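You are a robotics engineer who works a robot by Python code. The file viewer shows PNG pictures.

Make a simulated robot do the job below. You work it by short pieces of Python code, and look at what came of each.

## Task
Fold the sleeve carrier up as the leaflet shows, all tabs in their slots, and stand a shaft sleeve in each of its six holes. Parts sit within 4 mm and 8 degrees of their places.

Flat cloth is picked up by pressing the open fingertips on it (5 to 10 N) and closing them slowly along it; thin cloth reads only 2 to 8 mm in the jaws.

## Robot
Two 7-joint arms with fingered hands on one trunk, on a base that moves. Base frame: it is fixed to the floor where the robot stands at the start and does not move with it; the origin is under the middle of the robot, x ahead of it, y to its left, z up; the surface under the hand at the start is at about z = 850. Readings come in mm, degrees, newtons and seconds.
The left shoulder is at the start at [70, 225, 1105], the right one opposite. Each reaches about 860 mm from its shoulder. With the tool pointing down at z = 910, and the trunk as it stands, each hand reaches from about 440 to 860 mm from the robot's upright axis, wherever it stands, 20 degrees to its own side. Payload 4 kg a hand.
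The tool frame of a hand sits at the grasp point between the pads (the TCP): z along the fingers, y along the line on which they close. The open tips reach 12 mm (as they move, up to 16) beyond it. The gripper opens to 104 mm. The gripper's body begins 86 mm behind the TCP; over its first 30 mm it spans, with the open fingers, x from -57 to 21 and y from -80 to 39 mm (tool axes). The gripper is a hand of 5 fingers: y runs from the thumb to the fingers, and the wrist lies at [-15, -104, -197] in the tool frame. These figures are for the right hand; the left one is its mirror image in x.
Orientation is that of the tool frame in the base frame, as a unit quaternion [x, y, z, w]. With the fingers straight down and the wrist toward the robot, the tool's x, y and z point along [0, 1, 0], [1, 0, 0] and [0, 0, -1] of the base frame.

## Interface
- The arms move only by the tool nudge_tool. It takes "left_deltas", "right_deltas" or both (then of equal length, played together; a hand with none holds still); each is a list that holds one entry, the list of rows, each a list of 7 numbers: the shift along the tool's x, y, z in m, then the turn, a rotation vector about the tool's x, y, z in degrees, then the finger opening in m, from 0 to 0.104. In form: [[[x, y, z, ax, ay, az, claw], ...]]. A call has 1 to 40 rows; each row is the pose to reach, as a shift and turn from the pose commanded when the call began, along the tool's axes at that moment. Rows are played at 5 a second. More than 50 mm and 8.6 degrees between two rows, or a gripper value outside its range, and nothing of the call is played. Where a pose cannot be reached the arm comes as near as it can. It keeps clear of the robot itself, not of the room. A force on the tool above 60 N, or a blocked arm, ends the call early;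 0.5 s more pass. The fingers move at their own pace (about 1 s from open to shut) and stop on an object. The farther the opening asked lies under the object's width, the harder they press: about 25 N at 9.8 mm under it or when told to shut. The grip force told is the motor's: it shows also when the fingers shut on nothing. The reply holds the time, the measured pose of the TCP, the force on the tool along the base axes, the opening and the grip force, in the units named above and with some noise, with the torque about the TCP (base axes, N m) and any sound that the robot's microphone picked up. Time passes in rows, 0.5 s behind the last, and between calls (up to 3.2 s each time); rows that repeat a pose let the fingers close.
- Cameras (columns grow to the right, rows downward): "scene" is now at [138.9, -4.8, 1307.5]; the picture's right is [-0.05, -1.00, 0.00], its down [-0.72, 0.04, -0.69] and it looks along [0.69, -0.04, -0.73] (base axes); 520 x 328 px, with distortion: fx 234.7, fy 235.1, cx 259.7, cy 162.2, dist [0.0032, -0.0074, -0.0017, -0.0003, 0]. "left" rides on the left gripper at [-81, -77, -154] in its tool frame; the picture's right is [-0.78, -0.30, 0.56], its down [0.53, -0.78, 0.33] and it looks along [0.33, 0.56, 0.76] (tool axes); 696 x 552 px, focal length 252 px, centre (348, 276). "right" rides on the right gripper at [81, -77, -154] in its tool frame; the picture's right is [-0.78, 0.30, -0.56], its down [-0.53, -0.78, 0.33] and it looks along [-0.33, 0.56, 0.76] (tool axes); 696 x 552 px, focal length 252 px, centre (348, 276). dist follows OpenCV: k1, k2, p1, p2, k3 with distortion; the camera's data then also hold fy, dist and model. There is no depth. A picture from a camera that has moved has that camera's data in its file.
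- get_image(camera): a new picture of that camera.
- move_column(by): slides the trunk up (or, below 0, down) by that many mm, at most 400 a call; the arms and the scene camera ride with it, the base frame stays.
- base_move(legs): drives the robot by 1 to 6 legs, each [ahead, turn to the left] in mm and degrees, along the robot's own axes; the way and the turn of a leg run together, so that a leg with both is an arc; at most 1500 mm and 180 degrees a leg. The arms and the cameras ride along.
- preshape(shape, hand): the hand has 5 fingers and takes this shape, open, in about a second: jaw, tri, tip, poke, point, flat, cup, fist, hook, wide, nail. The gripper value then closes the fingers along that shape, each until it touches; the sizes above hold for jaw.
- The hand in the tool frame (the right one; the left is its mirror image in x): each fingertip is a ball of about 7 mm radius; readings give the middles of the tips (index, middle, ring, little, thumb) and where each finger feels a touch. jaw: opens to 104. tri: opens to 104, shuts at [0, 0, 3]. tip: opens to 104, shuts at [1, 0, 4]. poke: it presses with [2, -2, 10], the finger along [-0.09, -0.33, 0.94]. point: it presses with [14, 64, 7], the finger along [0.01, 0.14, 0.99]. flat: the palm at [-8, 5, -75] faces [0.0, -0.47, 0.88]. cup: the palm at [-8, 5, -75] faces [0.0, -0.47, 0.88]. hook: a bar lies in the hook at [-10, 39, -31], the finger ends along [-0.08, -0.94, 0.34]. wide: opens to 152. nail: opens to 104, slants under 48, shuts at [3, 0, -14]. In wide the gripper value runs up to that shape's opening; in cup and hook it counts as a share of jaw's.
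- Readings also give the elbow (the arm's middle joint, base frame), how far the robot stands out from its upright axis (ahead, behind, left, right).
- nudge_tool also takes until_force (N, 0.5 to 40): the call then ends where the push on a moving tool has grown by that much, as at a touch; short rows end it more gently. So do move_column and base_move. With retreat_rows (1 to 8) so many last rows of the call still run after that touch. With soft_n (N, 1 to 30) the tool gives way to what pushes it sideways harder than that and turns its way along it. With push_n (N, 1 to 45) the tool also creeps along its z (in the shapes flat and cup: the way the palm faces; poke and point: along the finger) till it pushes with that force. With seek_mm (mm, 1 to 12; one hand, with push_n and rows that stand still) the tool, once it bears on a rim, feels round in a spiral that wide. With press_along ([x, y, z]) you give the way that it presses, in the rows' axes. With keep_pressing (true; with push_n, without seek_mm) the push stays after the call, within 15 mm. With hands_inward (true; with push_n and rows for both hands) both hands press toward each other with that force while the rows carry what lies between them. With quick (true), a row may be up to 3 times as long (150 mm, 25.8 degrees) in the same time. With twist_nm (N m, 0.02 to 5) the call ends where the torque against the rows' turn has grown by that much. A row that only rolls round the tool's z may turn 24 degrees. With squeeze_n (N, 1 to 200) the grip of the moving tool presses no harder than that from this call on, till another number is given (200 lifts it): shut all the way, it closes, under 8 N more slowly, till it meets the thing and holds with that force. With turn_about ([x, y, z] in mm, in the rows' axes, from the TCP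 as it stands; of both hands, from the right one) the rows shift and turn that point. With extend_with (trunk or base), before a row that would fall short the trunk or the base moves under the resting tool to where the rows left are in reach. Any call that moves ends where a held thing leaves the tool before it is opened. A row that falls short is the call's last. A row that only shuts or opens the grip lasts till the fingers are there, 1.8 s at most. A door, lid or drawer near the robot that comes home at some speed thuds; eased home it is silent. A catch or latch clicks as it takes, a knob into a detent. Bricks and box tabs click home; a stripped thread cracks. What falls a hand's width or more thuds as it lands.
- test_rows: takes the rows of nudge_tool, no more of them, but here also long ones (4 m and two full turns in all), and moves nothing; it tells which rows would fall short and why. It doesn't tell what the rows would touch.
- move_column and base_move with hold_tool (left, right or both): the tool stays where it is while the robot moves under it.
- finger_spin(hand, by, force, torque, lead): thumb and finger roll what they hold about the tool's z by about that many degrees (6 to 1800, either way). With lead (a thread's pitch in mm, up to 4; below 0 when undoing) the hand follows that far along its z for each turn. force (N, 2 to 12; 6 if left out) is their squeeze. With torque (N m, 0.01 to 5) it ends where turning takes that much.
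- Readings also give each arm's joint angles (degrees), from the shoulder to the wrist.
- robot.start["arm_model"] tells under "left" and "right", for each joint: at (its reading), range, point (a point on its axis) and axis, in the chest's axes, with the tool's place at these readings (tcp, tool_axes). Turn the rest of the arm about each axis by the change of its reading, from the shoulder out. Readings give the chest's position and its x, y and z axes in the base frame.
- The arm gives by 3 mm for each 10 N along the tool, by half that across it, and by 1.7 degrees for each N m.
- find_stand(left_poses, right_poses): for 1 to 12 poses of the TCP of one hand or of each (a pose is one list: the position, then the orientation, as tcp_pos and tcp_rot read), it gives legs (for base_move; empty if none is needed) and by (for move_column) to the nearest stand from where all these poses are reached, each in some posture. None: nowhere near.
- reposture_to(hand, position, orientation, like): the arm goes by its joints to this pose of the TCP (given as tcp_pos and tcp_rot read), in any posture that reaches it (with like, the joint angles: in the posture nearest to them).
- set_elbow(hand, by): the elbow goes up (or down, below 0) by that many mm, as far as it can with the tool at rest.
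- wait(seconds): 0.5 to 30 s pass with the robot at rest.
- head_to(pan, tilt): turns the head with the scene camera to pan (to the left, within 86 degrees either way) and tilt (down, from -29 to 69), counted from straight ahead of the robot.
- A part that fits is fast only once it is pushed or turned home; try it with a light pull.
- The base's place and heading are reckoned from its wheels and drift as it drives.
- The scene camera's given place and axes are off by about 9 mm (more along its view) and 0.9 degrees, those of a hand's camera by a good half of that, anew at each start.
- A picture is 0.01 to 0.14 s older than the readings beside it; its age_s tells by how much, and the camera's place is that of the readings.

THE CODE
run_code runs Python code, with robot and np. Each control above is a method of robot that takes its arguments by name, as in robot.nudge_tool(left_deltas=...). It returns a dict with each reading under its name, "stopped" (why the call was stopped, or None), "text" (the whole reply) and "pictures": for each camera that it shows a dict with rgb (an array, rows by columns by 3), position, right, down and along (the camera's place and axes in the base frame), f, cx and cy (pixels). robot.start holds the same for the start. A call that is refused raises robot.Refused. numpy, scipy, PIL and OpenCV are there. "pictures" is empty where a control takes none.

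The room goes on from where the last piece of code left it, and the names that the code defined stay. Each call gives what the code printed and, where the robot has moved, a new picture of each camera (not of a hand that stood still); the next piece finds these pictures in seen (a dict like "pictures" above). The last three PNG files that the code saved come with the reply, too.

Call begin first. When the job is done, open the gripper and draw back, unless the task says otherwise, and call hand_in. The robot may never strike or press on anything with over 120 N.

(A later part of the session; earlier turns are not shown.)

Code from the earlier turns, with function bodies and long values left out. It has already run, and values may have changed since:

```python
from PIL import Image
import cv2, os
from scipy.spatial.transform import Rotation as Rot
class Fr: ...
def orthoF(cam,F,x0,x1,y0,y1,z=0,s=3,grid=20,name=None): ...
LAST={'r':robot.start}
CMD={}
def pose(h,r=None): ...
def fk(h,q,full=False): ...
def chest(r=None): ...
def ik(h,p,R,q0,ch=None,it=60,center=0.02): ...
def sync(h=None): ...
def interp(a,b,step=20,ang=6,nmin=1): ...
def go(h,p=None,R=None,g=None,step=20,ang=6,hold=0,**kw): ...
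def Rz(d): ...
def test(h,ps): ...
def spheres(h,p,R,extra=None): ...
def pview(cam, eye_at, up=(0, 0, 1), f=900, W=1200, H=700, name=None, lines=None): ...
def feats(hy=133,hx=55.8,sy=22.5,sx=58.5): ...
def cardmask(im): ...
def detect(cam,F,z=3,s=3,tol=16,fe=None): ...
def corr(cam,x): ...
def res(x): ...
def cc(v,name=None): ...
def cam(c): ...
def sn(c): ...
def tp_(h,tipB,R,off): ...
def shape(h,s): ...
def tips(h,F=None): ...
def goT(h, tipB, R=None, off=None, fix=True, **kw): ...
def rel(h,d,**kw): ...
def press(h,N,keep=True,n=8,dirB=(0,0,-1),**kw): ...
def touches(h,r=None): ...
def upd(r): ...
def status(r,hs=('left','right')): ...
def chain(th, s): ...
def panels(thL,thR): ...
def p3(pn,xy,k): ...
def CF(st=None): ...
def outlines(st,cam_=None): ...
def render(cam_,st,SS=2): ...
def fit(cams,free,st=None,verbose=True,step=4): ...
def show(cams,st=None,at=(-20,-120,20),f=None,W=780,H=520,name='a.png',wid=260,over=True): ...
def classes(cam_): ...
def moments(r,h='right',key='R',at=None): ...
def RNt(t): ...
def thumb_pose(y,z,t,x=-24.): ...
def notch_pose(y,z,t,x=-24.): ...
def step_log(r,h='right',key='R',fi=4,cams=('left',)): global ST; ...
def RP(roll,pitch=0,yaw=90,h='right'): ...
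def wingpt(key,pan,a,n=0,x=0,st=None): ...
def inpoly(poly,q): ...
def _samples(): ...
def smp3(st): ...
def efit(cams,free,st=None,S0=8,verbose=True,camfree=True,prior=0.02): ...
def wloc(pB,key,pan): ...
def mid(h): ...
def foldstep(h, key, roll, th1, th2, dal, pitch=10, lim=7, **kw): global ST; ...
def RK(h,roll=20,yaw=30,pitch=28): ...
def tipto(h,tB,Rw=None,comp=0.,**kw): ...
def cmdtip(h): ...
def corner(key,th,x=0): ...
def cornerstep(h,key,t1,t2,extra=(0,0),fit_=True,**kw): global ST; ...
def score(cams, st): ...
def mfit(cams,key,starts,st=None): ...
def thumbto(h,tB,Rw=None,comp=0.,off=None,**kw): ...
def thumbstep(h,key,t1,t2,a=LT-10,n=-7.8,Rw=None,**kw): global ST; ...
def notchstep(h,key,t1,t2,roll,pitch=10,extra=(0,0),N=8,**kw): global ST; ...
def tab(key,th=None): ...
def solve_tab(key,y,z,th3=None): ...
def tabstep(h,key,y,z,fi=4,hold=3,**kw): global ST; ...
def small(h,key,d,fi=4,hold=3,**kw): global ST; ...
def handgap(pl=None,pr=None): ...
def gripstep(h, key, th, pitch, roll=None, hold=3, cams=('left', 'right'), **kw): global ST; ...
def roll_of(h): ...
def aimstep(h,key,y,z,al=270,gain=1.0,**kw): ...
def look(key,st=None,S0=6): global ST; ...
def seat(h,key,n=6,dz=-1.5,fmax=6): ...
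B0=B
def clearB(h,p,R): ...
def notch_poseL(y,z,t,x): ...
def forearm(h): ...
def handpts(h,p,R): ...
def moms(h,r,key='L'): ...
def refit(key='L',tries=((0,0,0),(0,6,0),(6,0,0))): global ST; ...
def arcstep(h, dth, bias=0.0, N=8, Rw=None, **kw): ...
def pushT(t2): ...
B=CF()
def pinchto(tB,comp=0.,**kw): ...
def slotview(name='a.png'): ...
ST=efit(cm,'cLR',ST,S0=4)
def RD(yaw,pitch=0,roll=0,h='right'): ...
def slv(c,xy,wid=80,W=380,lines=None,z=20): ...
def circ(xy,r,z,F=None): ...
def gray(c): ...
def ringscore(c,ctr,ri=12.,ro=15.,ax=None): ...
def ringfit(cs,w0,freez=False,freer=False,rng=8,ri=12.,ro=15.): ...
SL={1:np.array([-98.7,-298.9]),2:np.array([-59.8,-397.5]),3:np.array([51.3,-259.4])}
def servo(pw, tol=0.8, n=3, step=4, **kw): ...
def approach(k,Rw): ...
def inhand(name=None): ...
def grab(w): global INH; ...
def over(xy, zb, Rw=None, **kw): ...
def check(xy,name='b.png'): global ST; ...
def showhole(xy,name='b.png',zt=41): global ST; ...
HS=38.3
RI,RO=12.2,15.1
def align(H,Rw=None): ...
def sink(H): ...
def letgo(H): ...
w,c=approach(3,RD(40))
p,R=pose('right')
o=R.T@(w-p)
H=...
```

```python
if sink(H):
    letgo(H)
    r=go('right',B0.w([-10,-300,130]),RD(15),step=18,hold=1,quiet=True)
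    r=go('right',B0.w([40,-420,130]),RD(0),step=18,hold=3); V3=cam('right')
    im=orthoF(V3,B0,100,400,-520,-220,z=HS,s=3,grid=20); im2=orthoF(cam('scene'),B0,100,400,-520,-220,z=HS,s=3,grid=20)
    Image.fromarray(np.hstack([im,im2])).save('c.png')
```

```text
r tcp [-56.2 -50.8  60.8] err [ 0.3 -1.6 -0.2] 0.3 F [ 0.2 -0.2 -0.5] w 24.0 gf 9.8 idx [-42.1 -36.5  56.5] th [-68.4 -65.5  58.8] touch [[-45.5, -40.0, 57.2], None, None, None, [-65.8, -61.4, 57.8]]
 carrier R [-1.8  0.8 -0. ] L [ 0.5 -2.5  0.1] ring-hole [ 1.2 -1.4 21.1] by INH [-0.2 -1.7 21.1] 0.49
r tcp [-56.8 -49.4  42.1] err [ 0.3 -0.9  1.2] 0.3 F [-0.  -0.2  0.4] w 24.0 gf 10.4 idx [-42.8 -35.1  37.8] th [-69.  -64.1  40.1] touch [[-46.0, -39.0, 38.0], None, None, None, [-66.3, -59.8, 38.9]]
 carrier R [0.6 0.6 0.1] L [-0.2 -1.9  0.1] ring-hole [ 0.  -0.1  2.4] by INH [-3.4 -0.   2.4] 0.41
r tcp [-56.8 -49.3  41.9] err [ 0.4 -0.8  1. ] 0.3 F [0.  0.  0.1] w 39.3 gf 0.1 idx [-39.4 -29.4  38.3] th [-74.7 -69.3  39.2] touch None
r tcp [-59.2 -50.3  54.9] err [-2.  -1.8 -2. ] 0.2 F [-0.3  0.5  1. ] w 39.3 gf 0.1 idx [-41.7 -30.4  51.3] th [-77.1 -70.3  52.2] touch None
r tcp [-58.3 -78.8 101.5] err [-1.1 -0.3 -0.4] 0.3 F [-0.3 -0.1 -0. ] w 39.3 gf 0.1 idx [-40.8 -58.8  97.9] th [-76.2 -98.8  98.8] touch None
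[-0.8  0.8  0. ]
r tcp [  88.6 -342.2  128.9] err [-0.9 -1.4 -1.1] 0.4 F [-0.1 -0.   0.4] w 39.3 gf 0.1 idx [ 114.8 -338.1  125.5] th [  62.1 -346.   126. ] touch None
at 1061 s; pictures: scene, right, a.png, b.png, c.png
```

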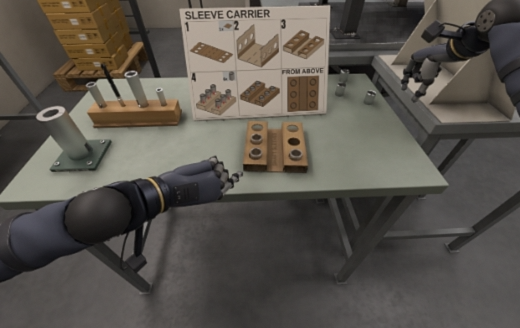

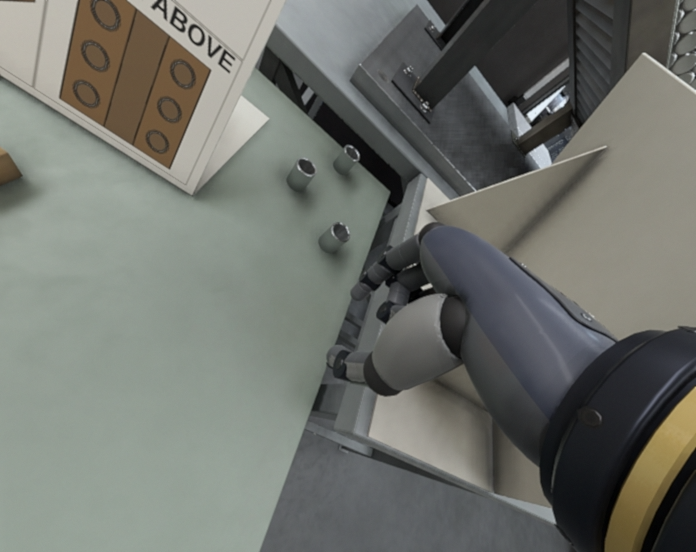

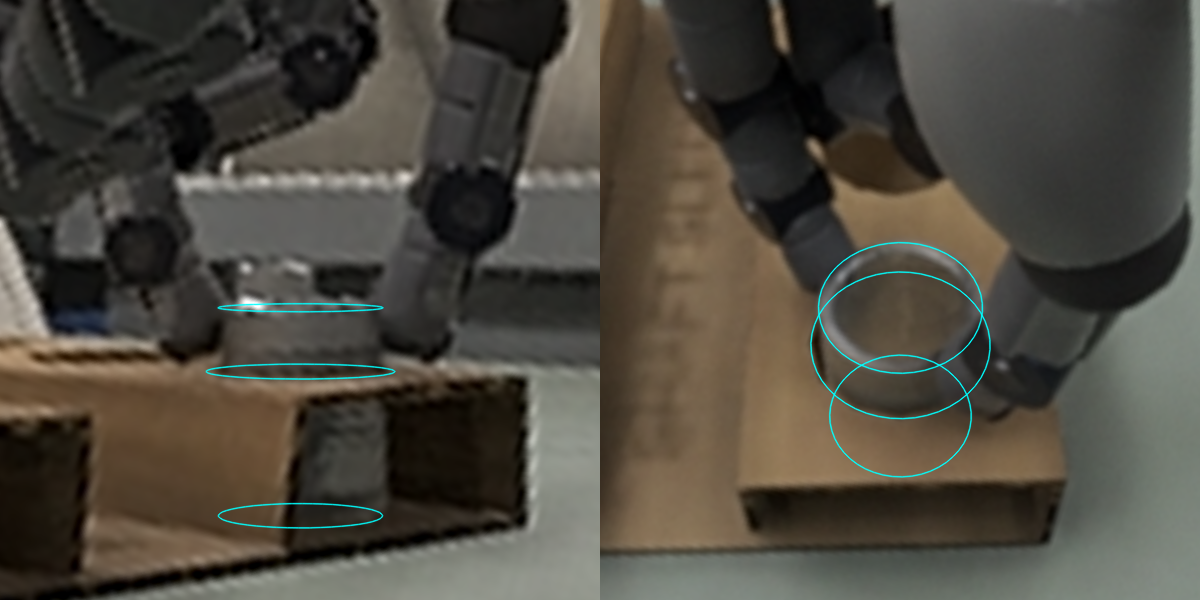

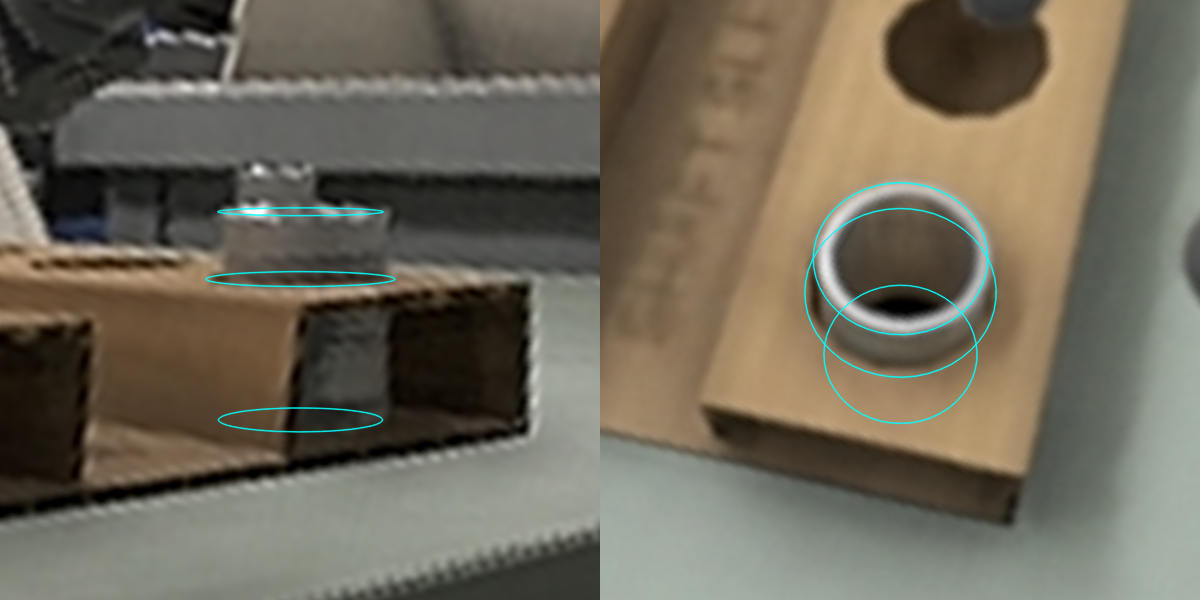

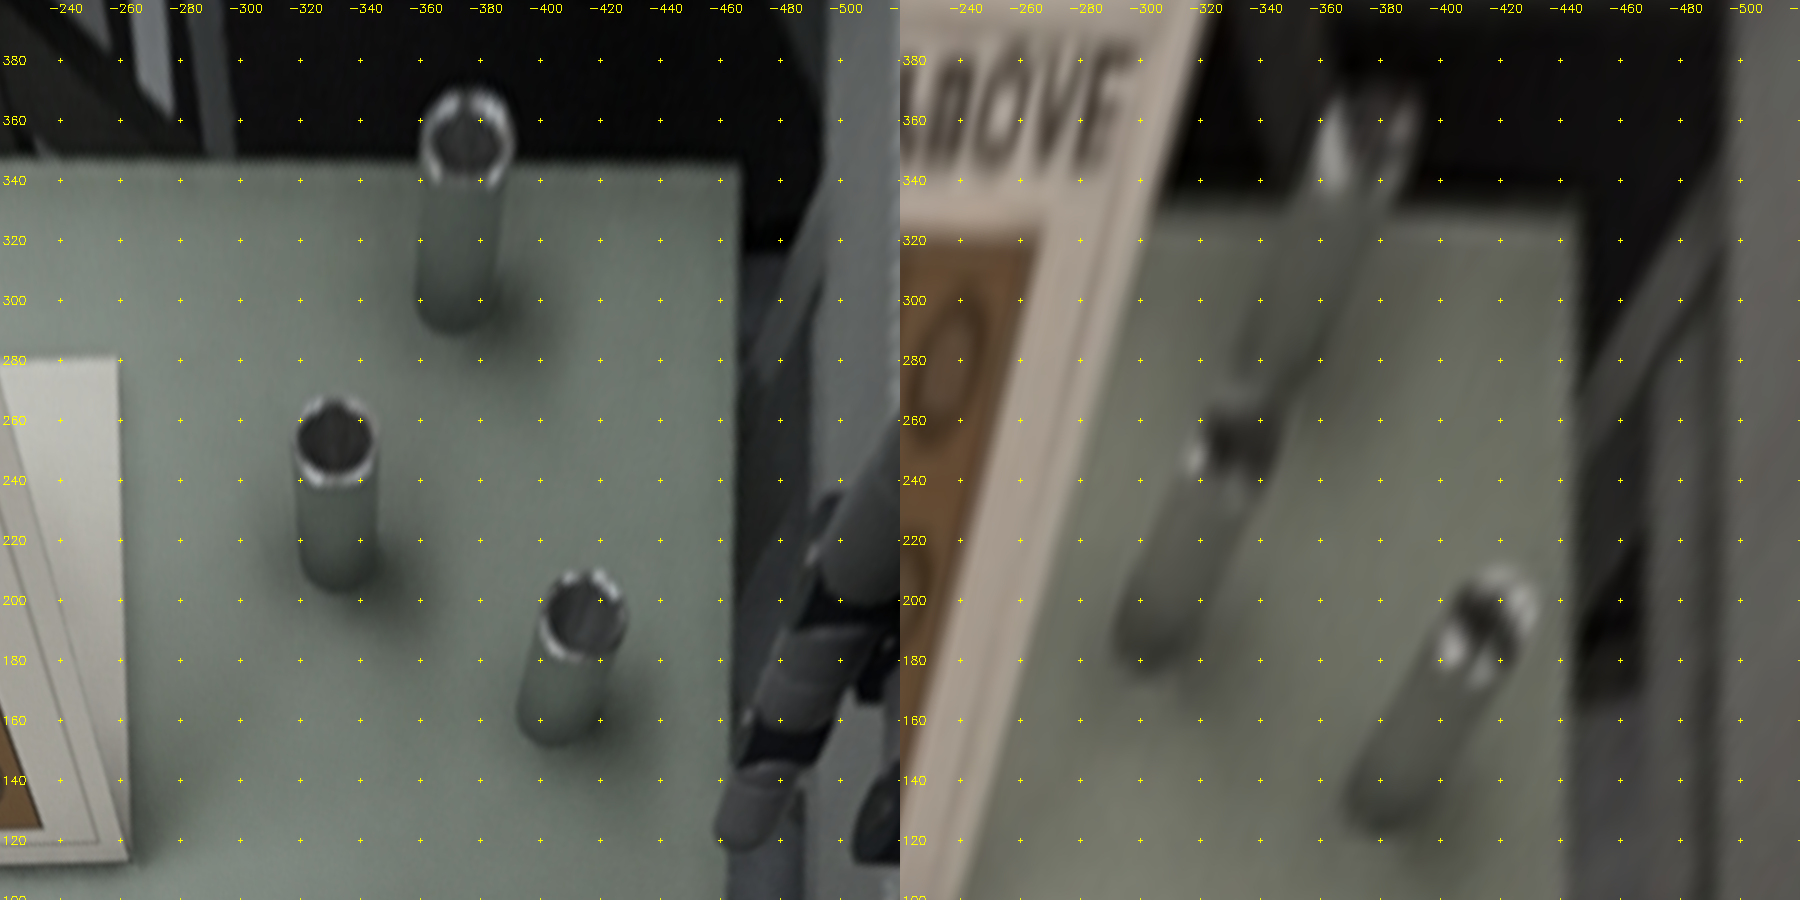

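```python
SL.update({4:np.array([194.5,-414.]),5:np.array([253.,-331.5]),6:np.array([354.,-375.5])})
r=upd(robot.head_to(pan=-30,tilt=32)); S1=cam('scene')
r=go('right',B0.w([-60,-400,170]),RD(-25,15),step=18,hold=3); V4=cam('right')
print(B0.l(S1['position']),B0.l(V3['position']),B0.l(V4['position']),forearm('right'))
def gridim(im,k=100):
    im=im.copy()
    for x in range(0,im.shape[1],k):
        cv2.putText(im,str(x),(x+2,12),0,0.4,(255,255,0),1)
        for y in range(0,im.shape[0],k): cv2.drawMarker(im,(x,y),(255,255,0),cv2.MARKER_CROSS,7,1)
    for y in range(0,im.shape[0],k): cv2.putText(im,str(y),(2,y+12),0,0.4,(255,255,0),1)
    return im
PV={}
for n,c in (('s',S1),('v3',V3),('v4',V4)):
    PV[n]=pview(c,B0.w([330,-520,130]),f=700 if n=='s' else 420,W=1100,H=800); Image.fromarray(gridim(PV[n]['rgb'])).save(n+'.png')
```

```text
r tcp [ -15.  -332.8  169.6] err [-3.  -1.7 -0.4] 0.3 F [-0.1 -0.3 -0.3] w 39.3 gf 0.1 idx [  10.4 -340.3  173.2] th [ -39.1 -325.6  159.8] touch None
[-496.6  -46.5  472.5] [ -39.4 -338.9  281.1] [-132.3 -276.1  295.3] (array([-164., -297.,  332.]), array([-365., -480.,  186.]), np.float64(767.0))
at 1065 s; pictures: scene, right, s.png, v3.png, v4.png
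```

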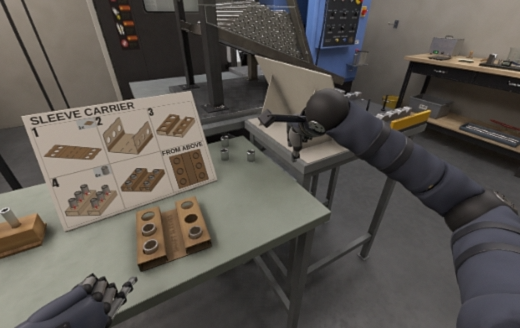

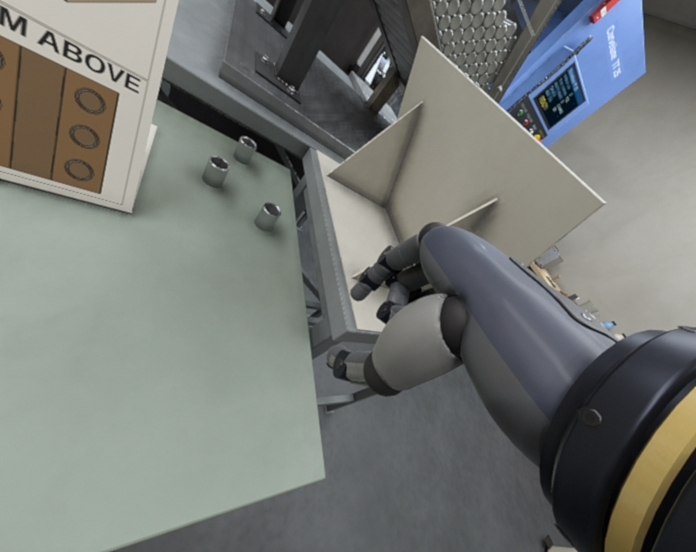

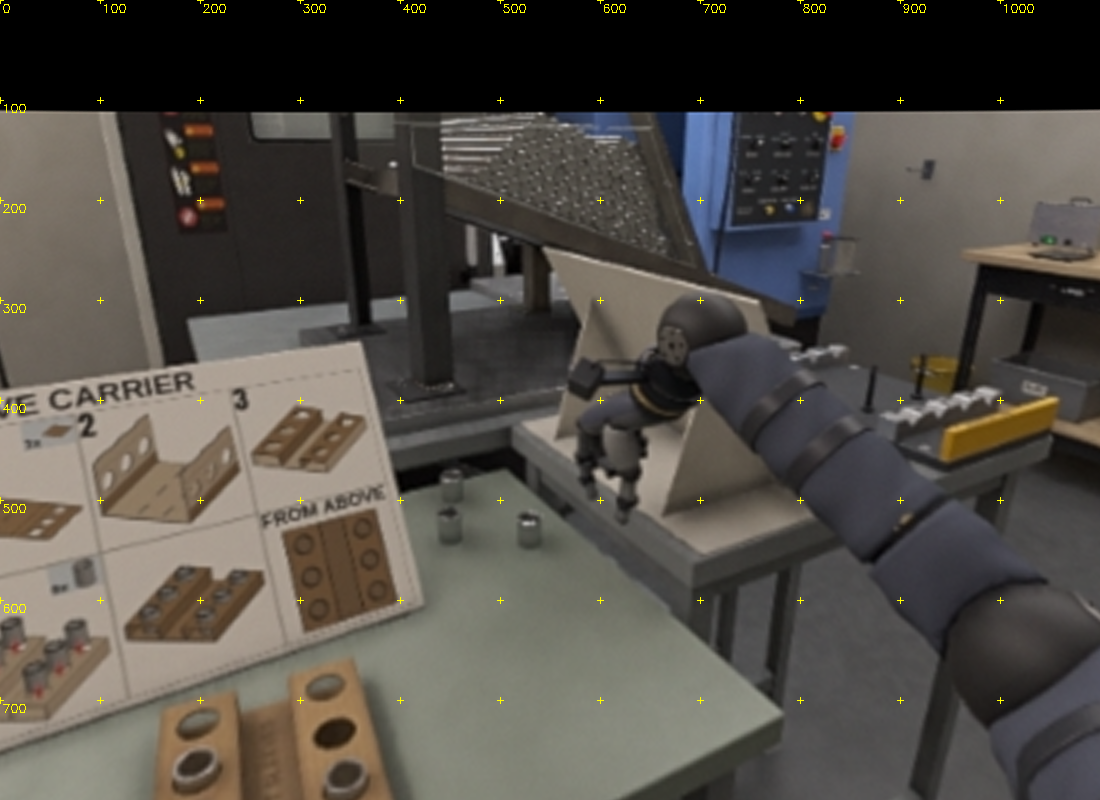

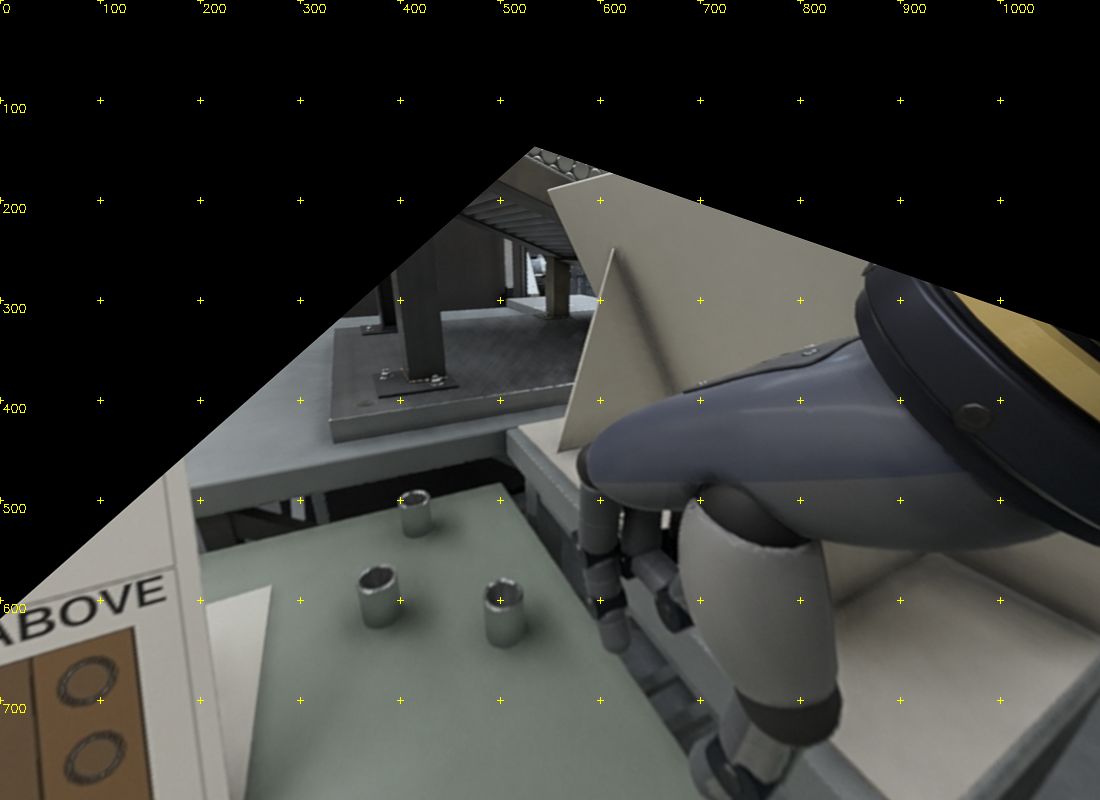

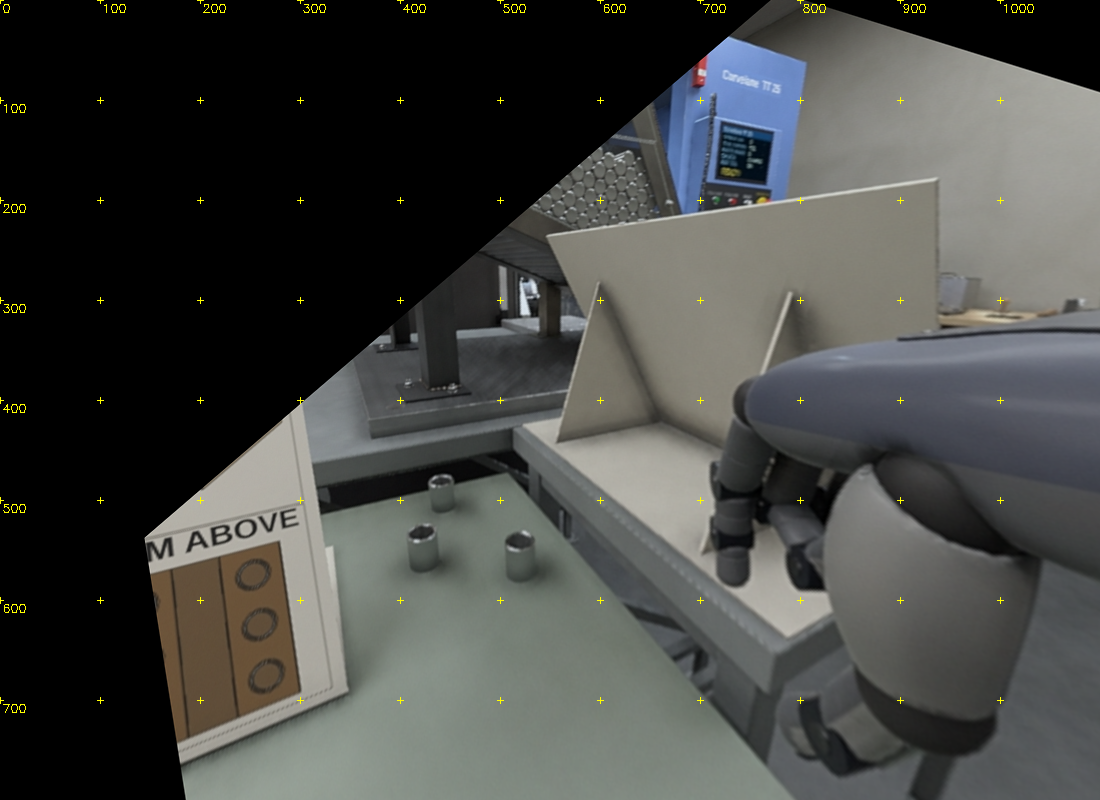

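```python
pts={'top far':dict(s=(545,250),v3=(548,190),v4=(548,235)),'top near':dict(s=(758,300),v4=(937,179)),'gusset far':dict(s=(556,438),v3=(558,452),v4=(557,441)),
'gusset near':dict(s=(665,512),v4=(702,552)),'tab near':dict(s=(697,562),v4=(778,652)),'tab far':dict(s=(513,425),v3=(507,431),v4=(514,427)),'post':dict(s=(430,385),v3=(423,378),v4=(438,388)),'own far corner':dict(s=(507,470),v3=(501,484),v4=(507,474)),'gus top':dict(s=(594,297),v3=(613,248),v4=(599,283))}
def tri2(obs):
    A=np.zeros((3,3)); b=np.zeros(3)
    for k,(u,v) in obs.items():
        c=PV[k]; d=c['along']+(u-c['cx'])/c['f']*c['right']+(v-c['cy'])/c['f']*c['down']; d/=np.linalg.norm(d); M=np.eye(3)-np.outer(d,d); A+=M; b+=M@c['position']
    return B0.l(np.linalg.solve(A,b)).round()
for k,o in pts.items(): print(k,tri2(o), tri2({a:b for a,b in o.items() if a!='s'}) if len(o)==3 else '')
def P7(p,R): return [float(x) for x in p]+[float(x) for x in Rot.from_matrix(R).as_quat()]
poses=[P7(B0.w([*SL[4],38]),RD(10)),P7(B0.w([*SL[5],38]),RD(25)),P7(B0.w([*SL[6],38]),RD(10)),P7(B0.w([*SL[6],100]),RD(10)),P7(CF().w([55,50,40]),RD(45)),P7(CF().w([55,-50,40]),RD(45)),P7(CF().w([0,-50,40]),RD(45)),P7(CF().w([0,-50,105]),RD(45))]
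r=robot.find_stand(right_poses=poses); print(r['text'] if isinstance(r,dict) else r)
```

```text
top far [ 392. -548.  335.] [ 387. -547.  335.]
top near [ -19. -550.  336.] 
gusset far [ 314. -521.   77.] [ 301. -515.   84.]
gusset near [  70. -526.   70.] 
tab near [ -15. -504.   58.] 
tab far [ 407. -499.   68.] [ 379. -489.   81.]
post [ 595. -435.   91.] [ 594. -435.   92.]
own far corner [ 419. -492.  -11.] [ 418. -491.  -11.]
gus top [ 310. -577.  278.] [ 247. -534.  279.]
legs: [[0.0, -26.6], [335.4, 0.0], [0.0, 26.6]]
by: 0.0
at 1065 s; pictures: scene
```

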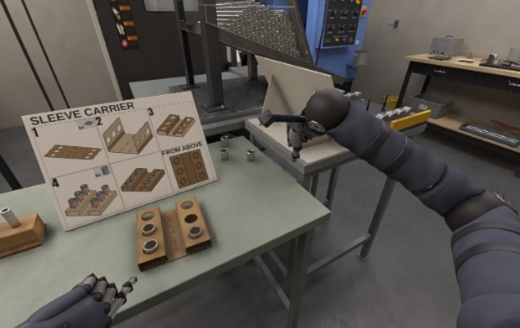

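```python
def rayp(k,u,v):
    c=PV[k]; d=c['along']+(u-c['cx'])/c['f']*c['right']+(v-c['cy'])/c['f']*c['down']; return B0.l(c['position']),B0.R.T@d
for z in (50,66,80):
    o=[]
    for k,u,v in [('v3',200,490),('v3',490,430),('v4',320,462),('v4',505,430),('s',400,447),('s',500,430)]:
        p,d=rayp(k,u,v); o.append((p+d*(z-p[2])/d[2])[:2].round().tolist())
    print(z,o)
pl=CMD['left'][0]+B.R@[-10,110,130]
print(test('left',interp(CMD['left'],(pl,CMD['left'][1]),20,6)))
pr=B0.w([-170,-270,170]); print(test('right',interp(CMD['right'],(pr,RD(15)),20,6)))
r=go('left',pl,step=15,hold=1)
r=go('right',pr,RD(15),step=15,hold=2)
print([l for l in r['text'].split('\n') if l.startswith(('stands','robot x','left_elbow','right_elbow','trunk'))])
r=upd(robot.head_to(pan=-15,tilt=69)); Image.fromarray(cam('scene')['rgb']).resize((1040,656),Image.LANCZOS).save('s.png')
```

```text
50 [[445.0, -183.0], [457.0, -493.0], [455.0, -243.0], [448.0, -502.0], [454.0, -331.0], [440.0, -491.0]]
66 [[411.0, -194.0], [422.0, -482.0], [417.0, -245.0], [410.0, -487.0], [418.0, -320.0], [405.0, -474.0]]
80 [[382.0, -203.0], [392.0, -473.0], [383.0, -247.0], [377.0, -474.0], [386.0, -311.0], [374.0, -460.0]]
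every row is in reach
left fingertips at the last pose, as now bent (base frame): [[331.0, 235.0, 1044.0], [284.0, 290.0, 1075.0], [283.0, 293.0, 1094.0], [283.0, 295.0, 1107.0], [316.0, 350.0, 1044.0]]
every row is in reach
right fingertips at the last pose, as now bent (base frame): [[429.0, -149.0, 1016.0], [405.0, -171.0, 1068.0], [411.0, -187.0, 1075.0], [415.0, -197.0, 1082.0], [381.0, -174.0, 1017.0]]
l tcp [-160.5  245.9  194.5] err [ 1.6 -2.2 -0.8] 0.4 F [ 0.1  0.4 -0.6] w 92.9 gf 0.1 idx [-156.5  197.   191.8] th [-157.6  300.3  192.6] touch None
r tcp [-135.3 -214.1  168.6] err [-0.6 -1.1 -1.4] 0.1 F [-0.1  0.1 -0.2] w 39.3 gf 0.1 idx [-111.  -203.4  165.1] th [-160.  -224.7  165.8] touch None
['left_elbow: [-91.9, 564.1, 1083.3]', 'right_elbow: [209.4, -461.4, 1047.9]', 'trunk travel left (down, up): [-592.0, 348.0]', 'robot x, y, heading: [-103.9, 2.9, 12.9]', 'stands out: [513.0, 270.0, 618.0, 600.0]']
at 1072 s; pictures: scene, right, left, s.png
```

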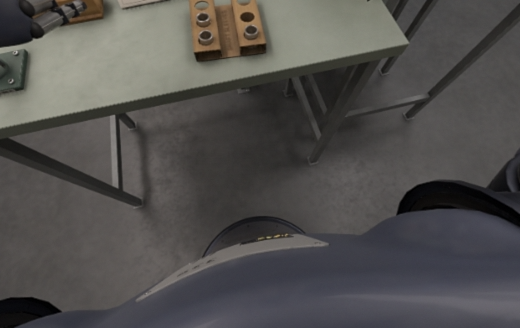

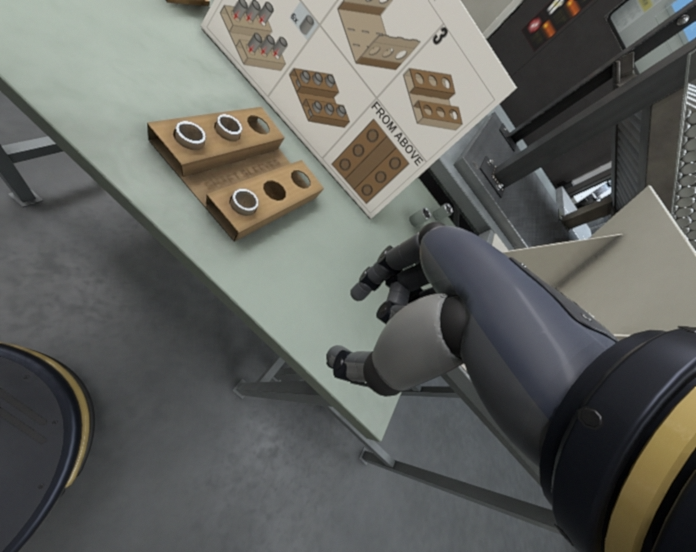

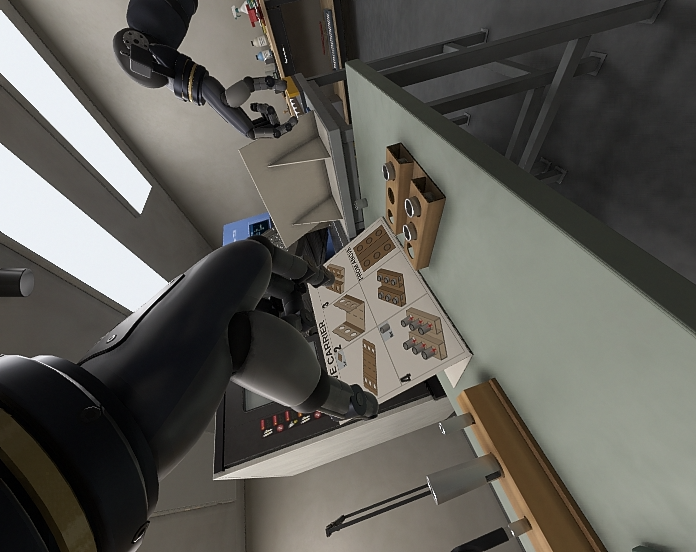

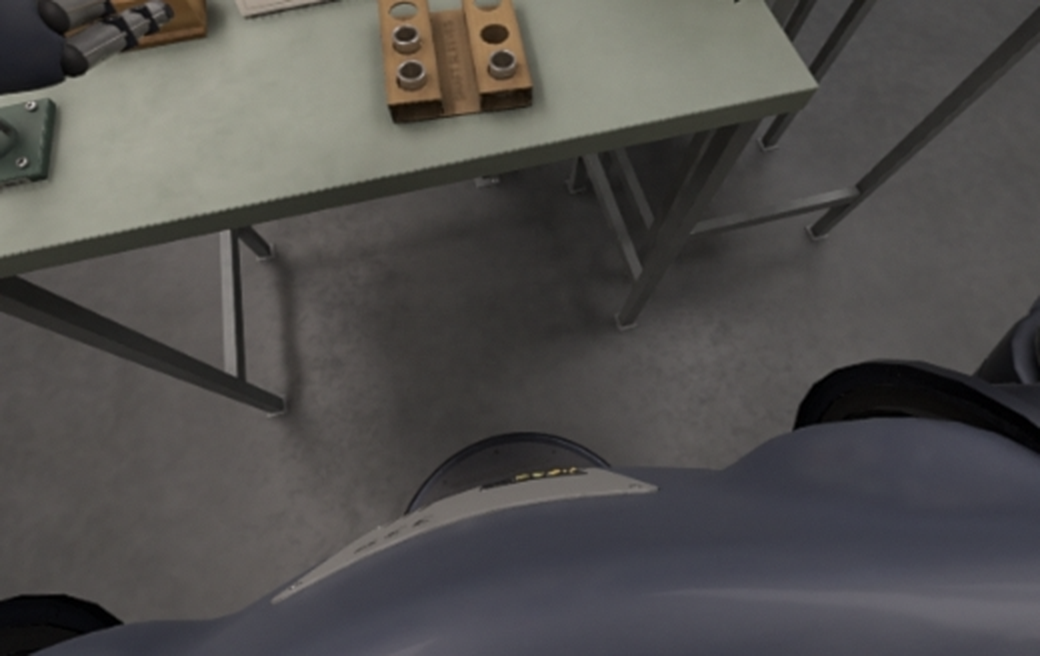

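```python
ST=efit([cam('right'),cam('left')],'c',ST,S0=4)
CinB0=(B0.l(CF().o),CF().deg-B0.deg); print(CinB0)
r=upd(robot.head_to(pan=-20,tilt=42))
r=upd(robot.base_move(legs=[[0,-24.7],[190,0],[0,44]])); sync('left'); sync('right')
print(r['stopped'],[l for l in r['text'].split('\n') if l.startswith(('stands','robot x','left_elbow','right_elbow','trunk','heard'))])
cs=[cam('right')]
s_=efit(cs,'c',ST,S0=10,camfree=False)
show(cs,st=s_,at=(0,0,20),wid=300,name='a.png')
```

```text
efit c [-1.2  0.4  0.1] L [88.5 92.1 89.8] R [89.6 90.9 88.3] | tipL [22.3  2.9] tipR [-21.2   2.9] n [334, 327] rms 0.45 dcam [np.float64(0.2), np.float64(0.1)]
(array([-15.4, -71.3,   0. ]), np.float64(-5.783672889299074))
None ['left_elbow: [-98.8, 502.6, 1081.1]', 'right_elbow: [528.7, -365.9, 1048.9]', 'trunk travel left (down, up): [-593.0, 347.0]', 'robot x, y, heading: [71.6, -39.1, 32.3]', 'stands out: [513.0, 270.0, 618.0, 600.0]']
efit c [-2.  -3.2 -0.7] L [88.5 92.1 89.8] R [89.6 90.9 88.3] | tipL [22.3  2.9] tipR [-21.2   2.9] n [273] rms 0.38 dcam [np.float64(0.0)]
at 1078 s; pictures: scene, right, left, a.png
```

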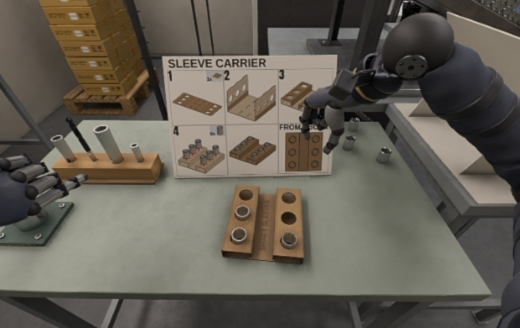

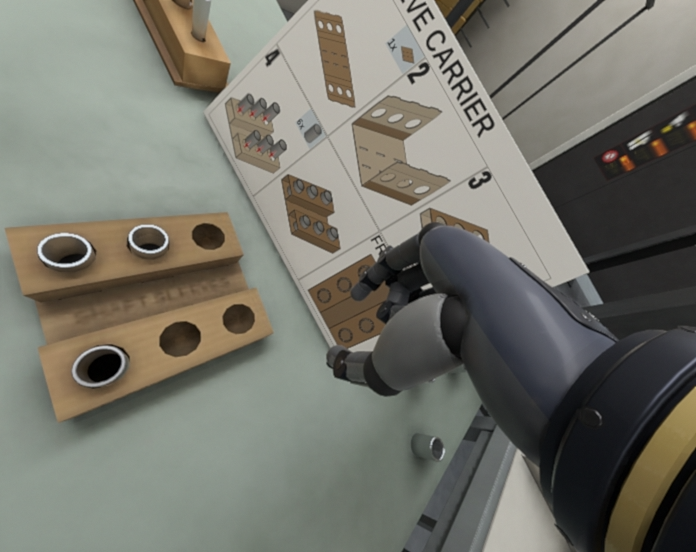

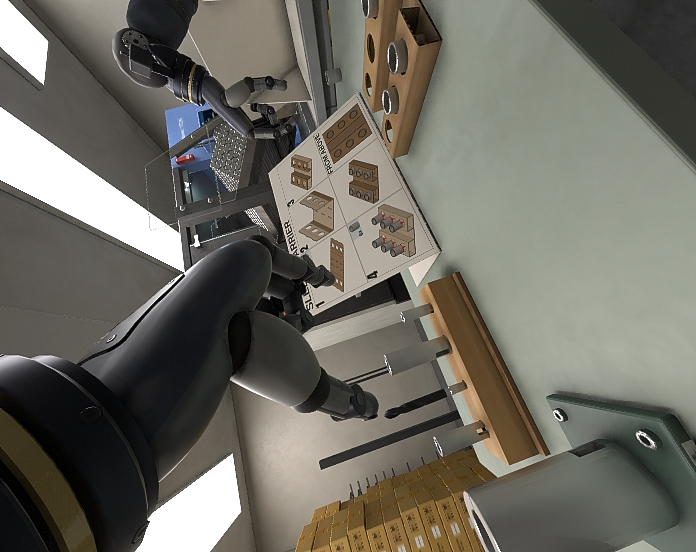

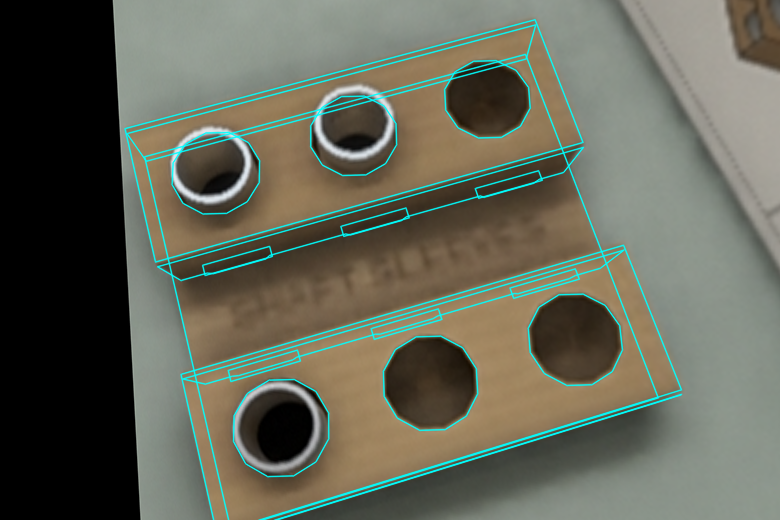

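```python
def rebase(s_):
    global ST,B,B0
    ST=s_; F=CF(); B=F; ST['c']=np.zeros(3)
    deg=F.deg-CinB0[1]; o=F.o-Rz(deg)@CinB0[0]; B0=Fr(o[0],o[1],deg,850)
rebase(s_); print(vars(B0))
cur=CMD['right']
for k,yaw in ((4,5),(5,25),(6,35)):
    a=(B0.w([80,-370,120]),RD(yaw)); b=(B0.w([*SL[k],105]),RD(yaw)); c_=(B0.w([*SL[k],38]),RD(yaw))
    print(k,test('right',[a,b,c_]).split('\n')[0])
for H_ in ((55.1,50.3),(55.1,-50.3),(0,-50.3)):
    for yaw in (20,40):
        print(H_,yaw,test('right',[(B0.w([80,-370,120]),RD(yaw)),(CF().w([*H_,105]),RD(yaw)),(CF().w([*H_,40]),RD(yaw))]).split('\n')[0])
```

```text
{'o': array([510.1, 136.8, 850. ]), 'deg': np.float64(12.487120490180006), 'R': array([[ 1. , -0.2,  0. ],
       [ 0.2,  1. ,  0. ],
       [ 0. ,  0. ,  1. ]])}
4 every row is in reach
5 every row is in reach
6 every row is in reach
(55.1, 50.3) 20 every row is in reach
(55.1, 50.3) 40 every row is in reach
(55.1, -50.3) 20 every row is in reach
(55.1, -50.3) 40 every row is in reach
(0, -50.3) 20 right hand would fall short: row 2, 3 (row 2: joint 4 at its end (1 is at the shoulder); short by 23.0 mm and 0.0 degrees; the last pose is in reach with the trunk moved by -100.0 mm; with extend_with the robot looks for a place from which the rows are in reach)
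(0, -50.3) 40 every row is in reach
at 1078 s; pictures: scene
```

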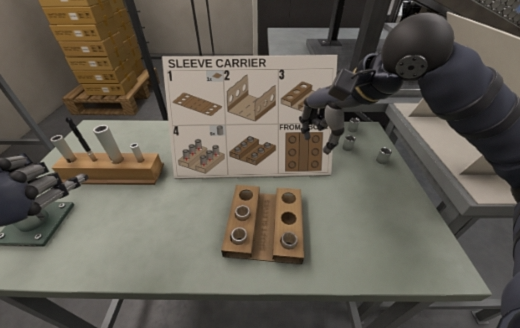

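```python
OB=[]
for x in np.arange(-19,400,15.):
    for t in np.linspace(0,1,20): OB.append([x,-680+132*t,66+269*t])
    for y in np.arange(-498,-700,-15.): OB.append([x,y,66]); OB.append([x,y,30])
for x in (70,312):
    for t in np.linspace(0,1,15):
        for u in np.linspace(0,1,6): OB.append([x,(-521-54*t)*(1-u)+(-680+105*t)*u,70+210*t])
for y in np.arange(-500,0,10.): OB.append([413,y,66]); OB.append([413,y,35]); OB.append([440,y,66])
for t in np.linspace(0,1,30):
    for y in np.arange(-262,170,12.): OB.append([128+148*t,y,265*t])
    for u in np.linspace(0,1,8): OB.append([(128+118*t)*(1-u)+(335-89*t)*u,-258,210*t])
OB=np.array(OB)
def armclear(p,R,e=None):
    S=spheres('right',p,R,extra=np.array([[0,42,-28,11],[0,30,4,9],[0,-30,4,9],[0,-45,-30,12],[-10,22,-30,11],[-27,18,-35,11],[-42,14,-42,11]],float)); c=B0.l(S[:,:3])
    d=(np.linalg.norm(c[:,None]-OB[None],axis=2)-S[:,3:]); i,j=np.unravel_index(d.argmin(),d.shape); out=dict(hand=(int(d.min()),int(i),OB[j].round().tolist()))
    if e is not None:
        P=np.linspace(c[10],B0.l(e),10); d=np.linalg.norm(P[:,None]-OB[None],axis=2).min()-56; out['arm']=int(d); out['elbow']=B0.l(e).round().tolist()
    return out
def predict(ps):
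    q=np.array(LAST['r']['right_joint angles']); c,C=chest(); cur=CMD['right']
    for t in ps:
        for p,R in interp(cur,t,30,8): q,_,_=ik('right',p,R,q,it=20)
        cur=t; e=c+C@fk('right',q,True)[2][3]; print(B0.l(t[0]).round(),q.round(),armclear(*t,e))
print(armclear(*pose('right'),np.array(LAST['r']['right_elbow'])))
predict([CMD['right'],(B0.w([120,-330,130]),RD(25)),(B0.w([*SL[5],100]),RD(28)),(B0.w([*SL[5],38]),RD(28)),(B0.w([*SL[6],100]),RD(38)),(B0.w([*SL[6],38]),RD(38)),(B0.w([*SL[4],100]),RD(10)),(B0.w([*SL[4],38]),RD(10)),(B0.w([100,-330,105]),RD(25)),(CF().w([55,-50,105]),RD(35)),(CF().w([55,50,105]),RD(35)),(CF().w([55,50,40]),RD(35)),(CF().w([0,-50,105]),RD(42)),(CF().w([0,-50,40]),RD(42))])
```

```text
{'hand': (105, 14, [189.0, -154.0, 110.0]), 'arm': 73, 'elbow': [-91.0, -495.0, 199.0]}
[  65. -174.  170.] [ 66.  67. -36. 125.  77. -91.  34.] {'hand': (105, 14, [189.0, -154.0, 110.0]), 'arm': 70, 'elbow': [-94.0, -498.0, 205.0]}
[ 120. -330.  130.] [ 53.  94. -41. 114.  87. -65.  18.] {'hand': (60, 13, [205.0, -262.0, 137.0]), 'arm': 46, 'elbow': [-210.0, -573.0, 267.0]}
[ 253. -331.  100.] [ 61.  69. -41.  82.  77. -73.  -2.] {'hand': (39, 0, [261.0, -258.0, 174.0]), 'arm': 57, 'elbow': [-104.0, -506.0, 198.0]}
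[ 253. -331.   38.] [ 54.  70. -43.  83.  78. -63.  -2.] {'hand': (35, 0, [286.0, -258.0, 116.0]), 'arm': 54, 'elbow': [-115.0, -513.0, 185.0]}
[ 354. -375.  100.] [ 85.  46. -45.  25.  77. -76. -46.] {'hand': (37, 14, [413.0, -360.0, 66.0]), 'arm': 47, 'elbow': [-20.0, -397.0, 241.0]}
[ 354. -375.   38.] [ 77.  47. -44.  27.  79. -71. -47.] {'hand': (14, 13, [413.0, -350.0, 66.0]), 'arm': 56, 'elbow': [-25.0, -402.0, 208.0]}
[ 194. -414.  100.] [ 51.  89. -42.  96.  80. -63.  18.] {'hand': (53, 10, [101.0, -548.0, 335.0]), 'arm': 14, 'elbow': [-189.0, -565.0, 249.0]}
[ 194. -414.   38.] [ 45.  90. -47.  97.  77. -52.  21.] {'hand': (36, 19, [221.0, -498.0, 66.0]), 'arm': 29, 'elbow': [-192.0, -567.0, 248.0]}
[ 100. -330.  105.] [ 49. 100. -43. 119.  87. -57.  20.] {'hand': (64, 13, [189.0, -262.0, 110.0]), 'arm': 59, 'elbow': [-233.0, -579.0, 288.0]}
[  34. -127.  105.] [ 62.  63. -46. 133.  66. -87.  46.] {'hand': (100, 14, [154.0, -106.0, 46.0]), 'arm': 80, 'elbow': [-84.0, -484.0, 186.0]}
[ 44. -27. 105.] [ 76.  46. -63. 124.  59. -90.  56.] {'hand': (91, 14, [159.0, -10.0, 55.0]), 'arm': 113, 'elbow': [-21.0, -392.0, 198.0]}
[ 44. -27.  40.] [ 72.  48. -72. 125.  51. -81.  59.] {'hand': (60, 14, [128.0, -10.0, 0.0]), 'arm': 92, 'elbow': [-31.0, -405.0, 182.0]}
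[ -20. -121.  105.] [ 80.  70. -66. 142.  72. -78.  50.] {'hand': (150, 14, [143.0, -106.0, 27.0]), 'arm': 58, 'elbow': [-97.0, -505.0, 235.0]}
[ -20. -121.   40.] [ 71.  71. -73. 143.  58. -70.  52.] {'hand': (122, 14, [128.0, -106.0, 0.0]), 'arm': 66, 'elbow': [-106.0, -511.0, 214.0]}
at 1078 s; pictures: none, as the robot has not moved
```

```python
def via(xyz,yaw,**kw):
    r=go('right',B0.w(xyz),RD(yaw),step=14,hold=1,quiet=True,**kw); print(xyz,r['stopped'],armclear(*pose('right'),np.array(r['right_elbow'])),r['right_joint angles']); return r
r=via([90,-250,140],25)
r=via([140,-325,125],22)
r=via([*SL[5],100],28,g=0.048)
w,c=approach(5,RD(28)); V5=c
print(armclear(*pose('right'),np.array(LAST['r']['right_elbow'])))
Image.fromarray(slv(c,B0.l(w)[:2],wid=110,W=600,lines=[circ(B0.l(w),RI,HS),circ(B0.l(w),RO,0)])).save('b.png')
```

```text
[90, -250, 140] None {'hand': (67, 14, [184.0, -238.0, 101.0]), 'arm': 78, 'elbow': [-158.0, -548.0, 226.0]} [51.9, 81.4, -30.7, 123.4, 76.8, -79.8, 33.3]
[140, -325, 125] None {'hand': (43, 13, [205.0, -262.0, 137.0]), 'arm': 49, 'elbow': [-188.0, -565.0, 249.0]} [46.2, 88.7, -32.1, 110.7, 81.5, -68.5, 20.8]
[np.float64(253.0), np.float64(-331.5), 100] None {'hand': (38, 0, [264.0, -258.0, 167.0]), 'arm': 63, 'elbow': [-104.0, -499.0, 184.0]} [56.4, 66.5, -33.4, 81.9, 74.4, -75.6, -2.4]
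 ring [ 251.5 -329.8   38.3] 0.67
 ring [ 251.6 -330.    38.3] 0.58 in tool [-0.3 -0.4 -1. ]
r tcp [ 291.9 -230.    37.3] err [-0.9  1.  -0.5] 0.5 F [-0.   0.1  0. ] w 46.5 gf 0.0 idx [ 317.5 -213.1   33.7] th [ 264.7 -247.8   34.3] touch None
{'hand': (34, 0, [286.0, -258.0, 116.0]), 'arm': 55, 'elbow': [-114.0, -507.0, 166.0]}
at 1092 s; pictures: scene, right, b.png
```

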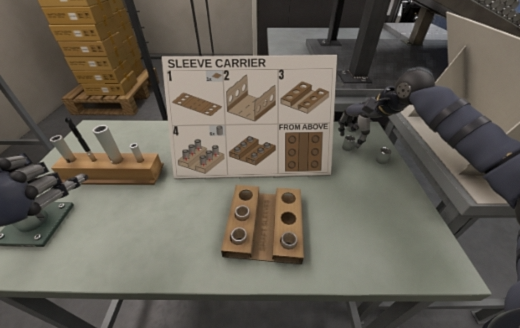

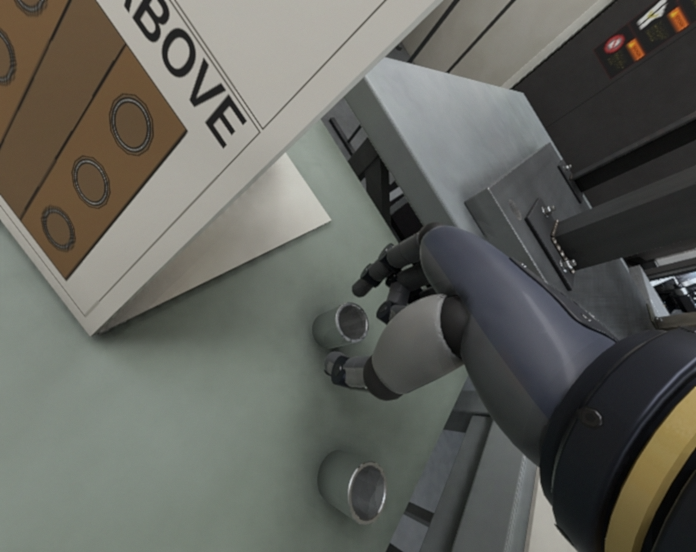

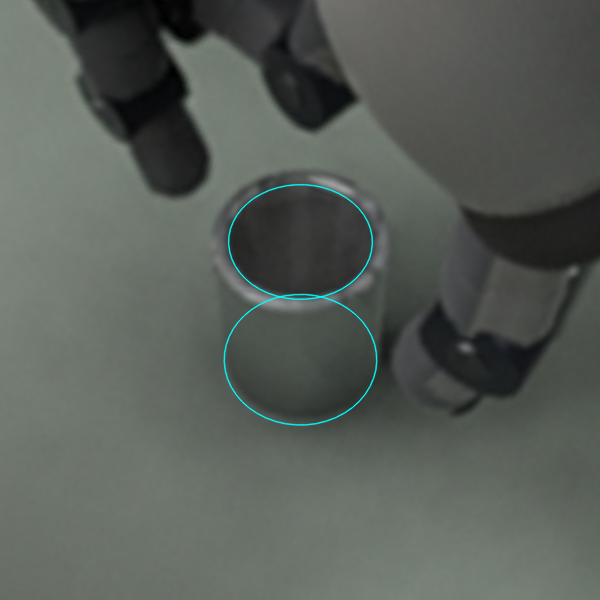

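```python
r=grab(w)
if 18<r['right_gripper_width']<32:
    r=via([125,-325,106],25)
    r=via([70,-245,106],30)
    H=(55.1,50.3); e=align(H,RD(35)); print(armclear(*pose('right'),np.array(LAST['r']['right_elbow'])),handgap())
```

```text
r tcp [ 292.  -229.9   37.1] err [-0.8  1.1 -0.7] 0.5 F [-0.1  0.2 -0.1] w 25.5 gf 10.5 idx [ 308.1 -219.3   33.6] th [ 275.1 -241.3   34.4] touch [[304.7, -221.6, 32.8], None, None, None, [280.2, -237.8, 34.2]]
[[  0.   19.3   3.5]
 [ -0.2 -20.3   2.7]]
 in hand [-0.2 -0.3 -1.2] 0.58
r tcp [ 291.9 -230.6  104.7] err [-0.8  0.4  1.9] 0.5 F [ 0.1 -0.5 -0.3] w 23.7 gf 9.9 idx [ 308.  -220.   101.2] th [ 275.4 -240.7  102.1] touch [[304.3, -222.6, 100.6], None, None, None, [280.2, -237.6, 101.9]]
 in hand [ 0.4 -0.1 -1.2] 0.65
[125, -325, 106] None {'hand': (45, 13, [194.0, -262.0, 119.0]), 'arm': 52, 'elbow': [-207.0, -573.0, 267.0]} [41.0, 94.1, -33.0, 113.9, 84.9, -60.7, 18.5]
[70, -245, 106] None {'hand': (68, 14, [164.0, -226.0, 64.0]), 'arm': 88, 'elbow': [-183.0, -561.0, 241.0]} [42.3, 87.1, -30.0, 128.0, 77.3, -69.0, 31.6]
 carrier R [1.2 0.1 0.4] L [1.1 0.1 0.2] ring-hole [ 2.5 -0.7 35.1] by INH [ 0.5 -0.6 35.1] 0.54
 carrier R [-0.5  1.7 -0. ] L [1.1 0.2 0.2] ring-hole [-1.3 -1.8 34.4] by INH [-0.1 -1.6 34.4] 0.52
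 carrier R [0.5 1.2 0.3] L [1.  0.2 0.2] ring-hole [ 0.7 -0.9 34.9] by INH [-0.4 -1.4 34.9] 0.43
r tcp [54.3 51.6 72.4] err [-1.2 -0.2 -0.2] 0.2 F [-0.2 -0.5 -0.3] w 25.3 gf 10.3 idx [68.1 63.6 68.2] th [39.4 37.8 69.6] touch [[66.0, 61.6, 68.3], None, None, None, [44.1, 42.2, 68.6]]
{'hand': (76, 14, [143.0, -10.0, 27.0]), 'arm': 83, 'elbow': [-37.0, -375.0, 128.0]} 178.0
at 1111 s; pictures: scene, right, a.png
```

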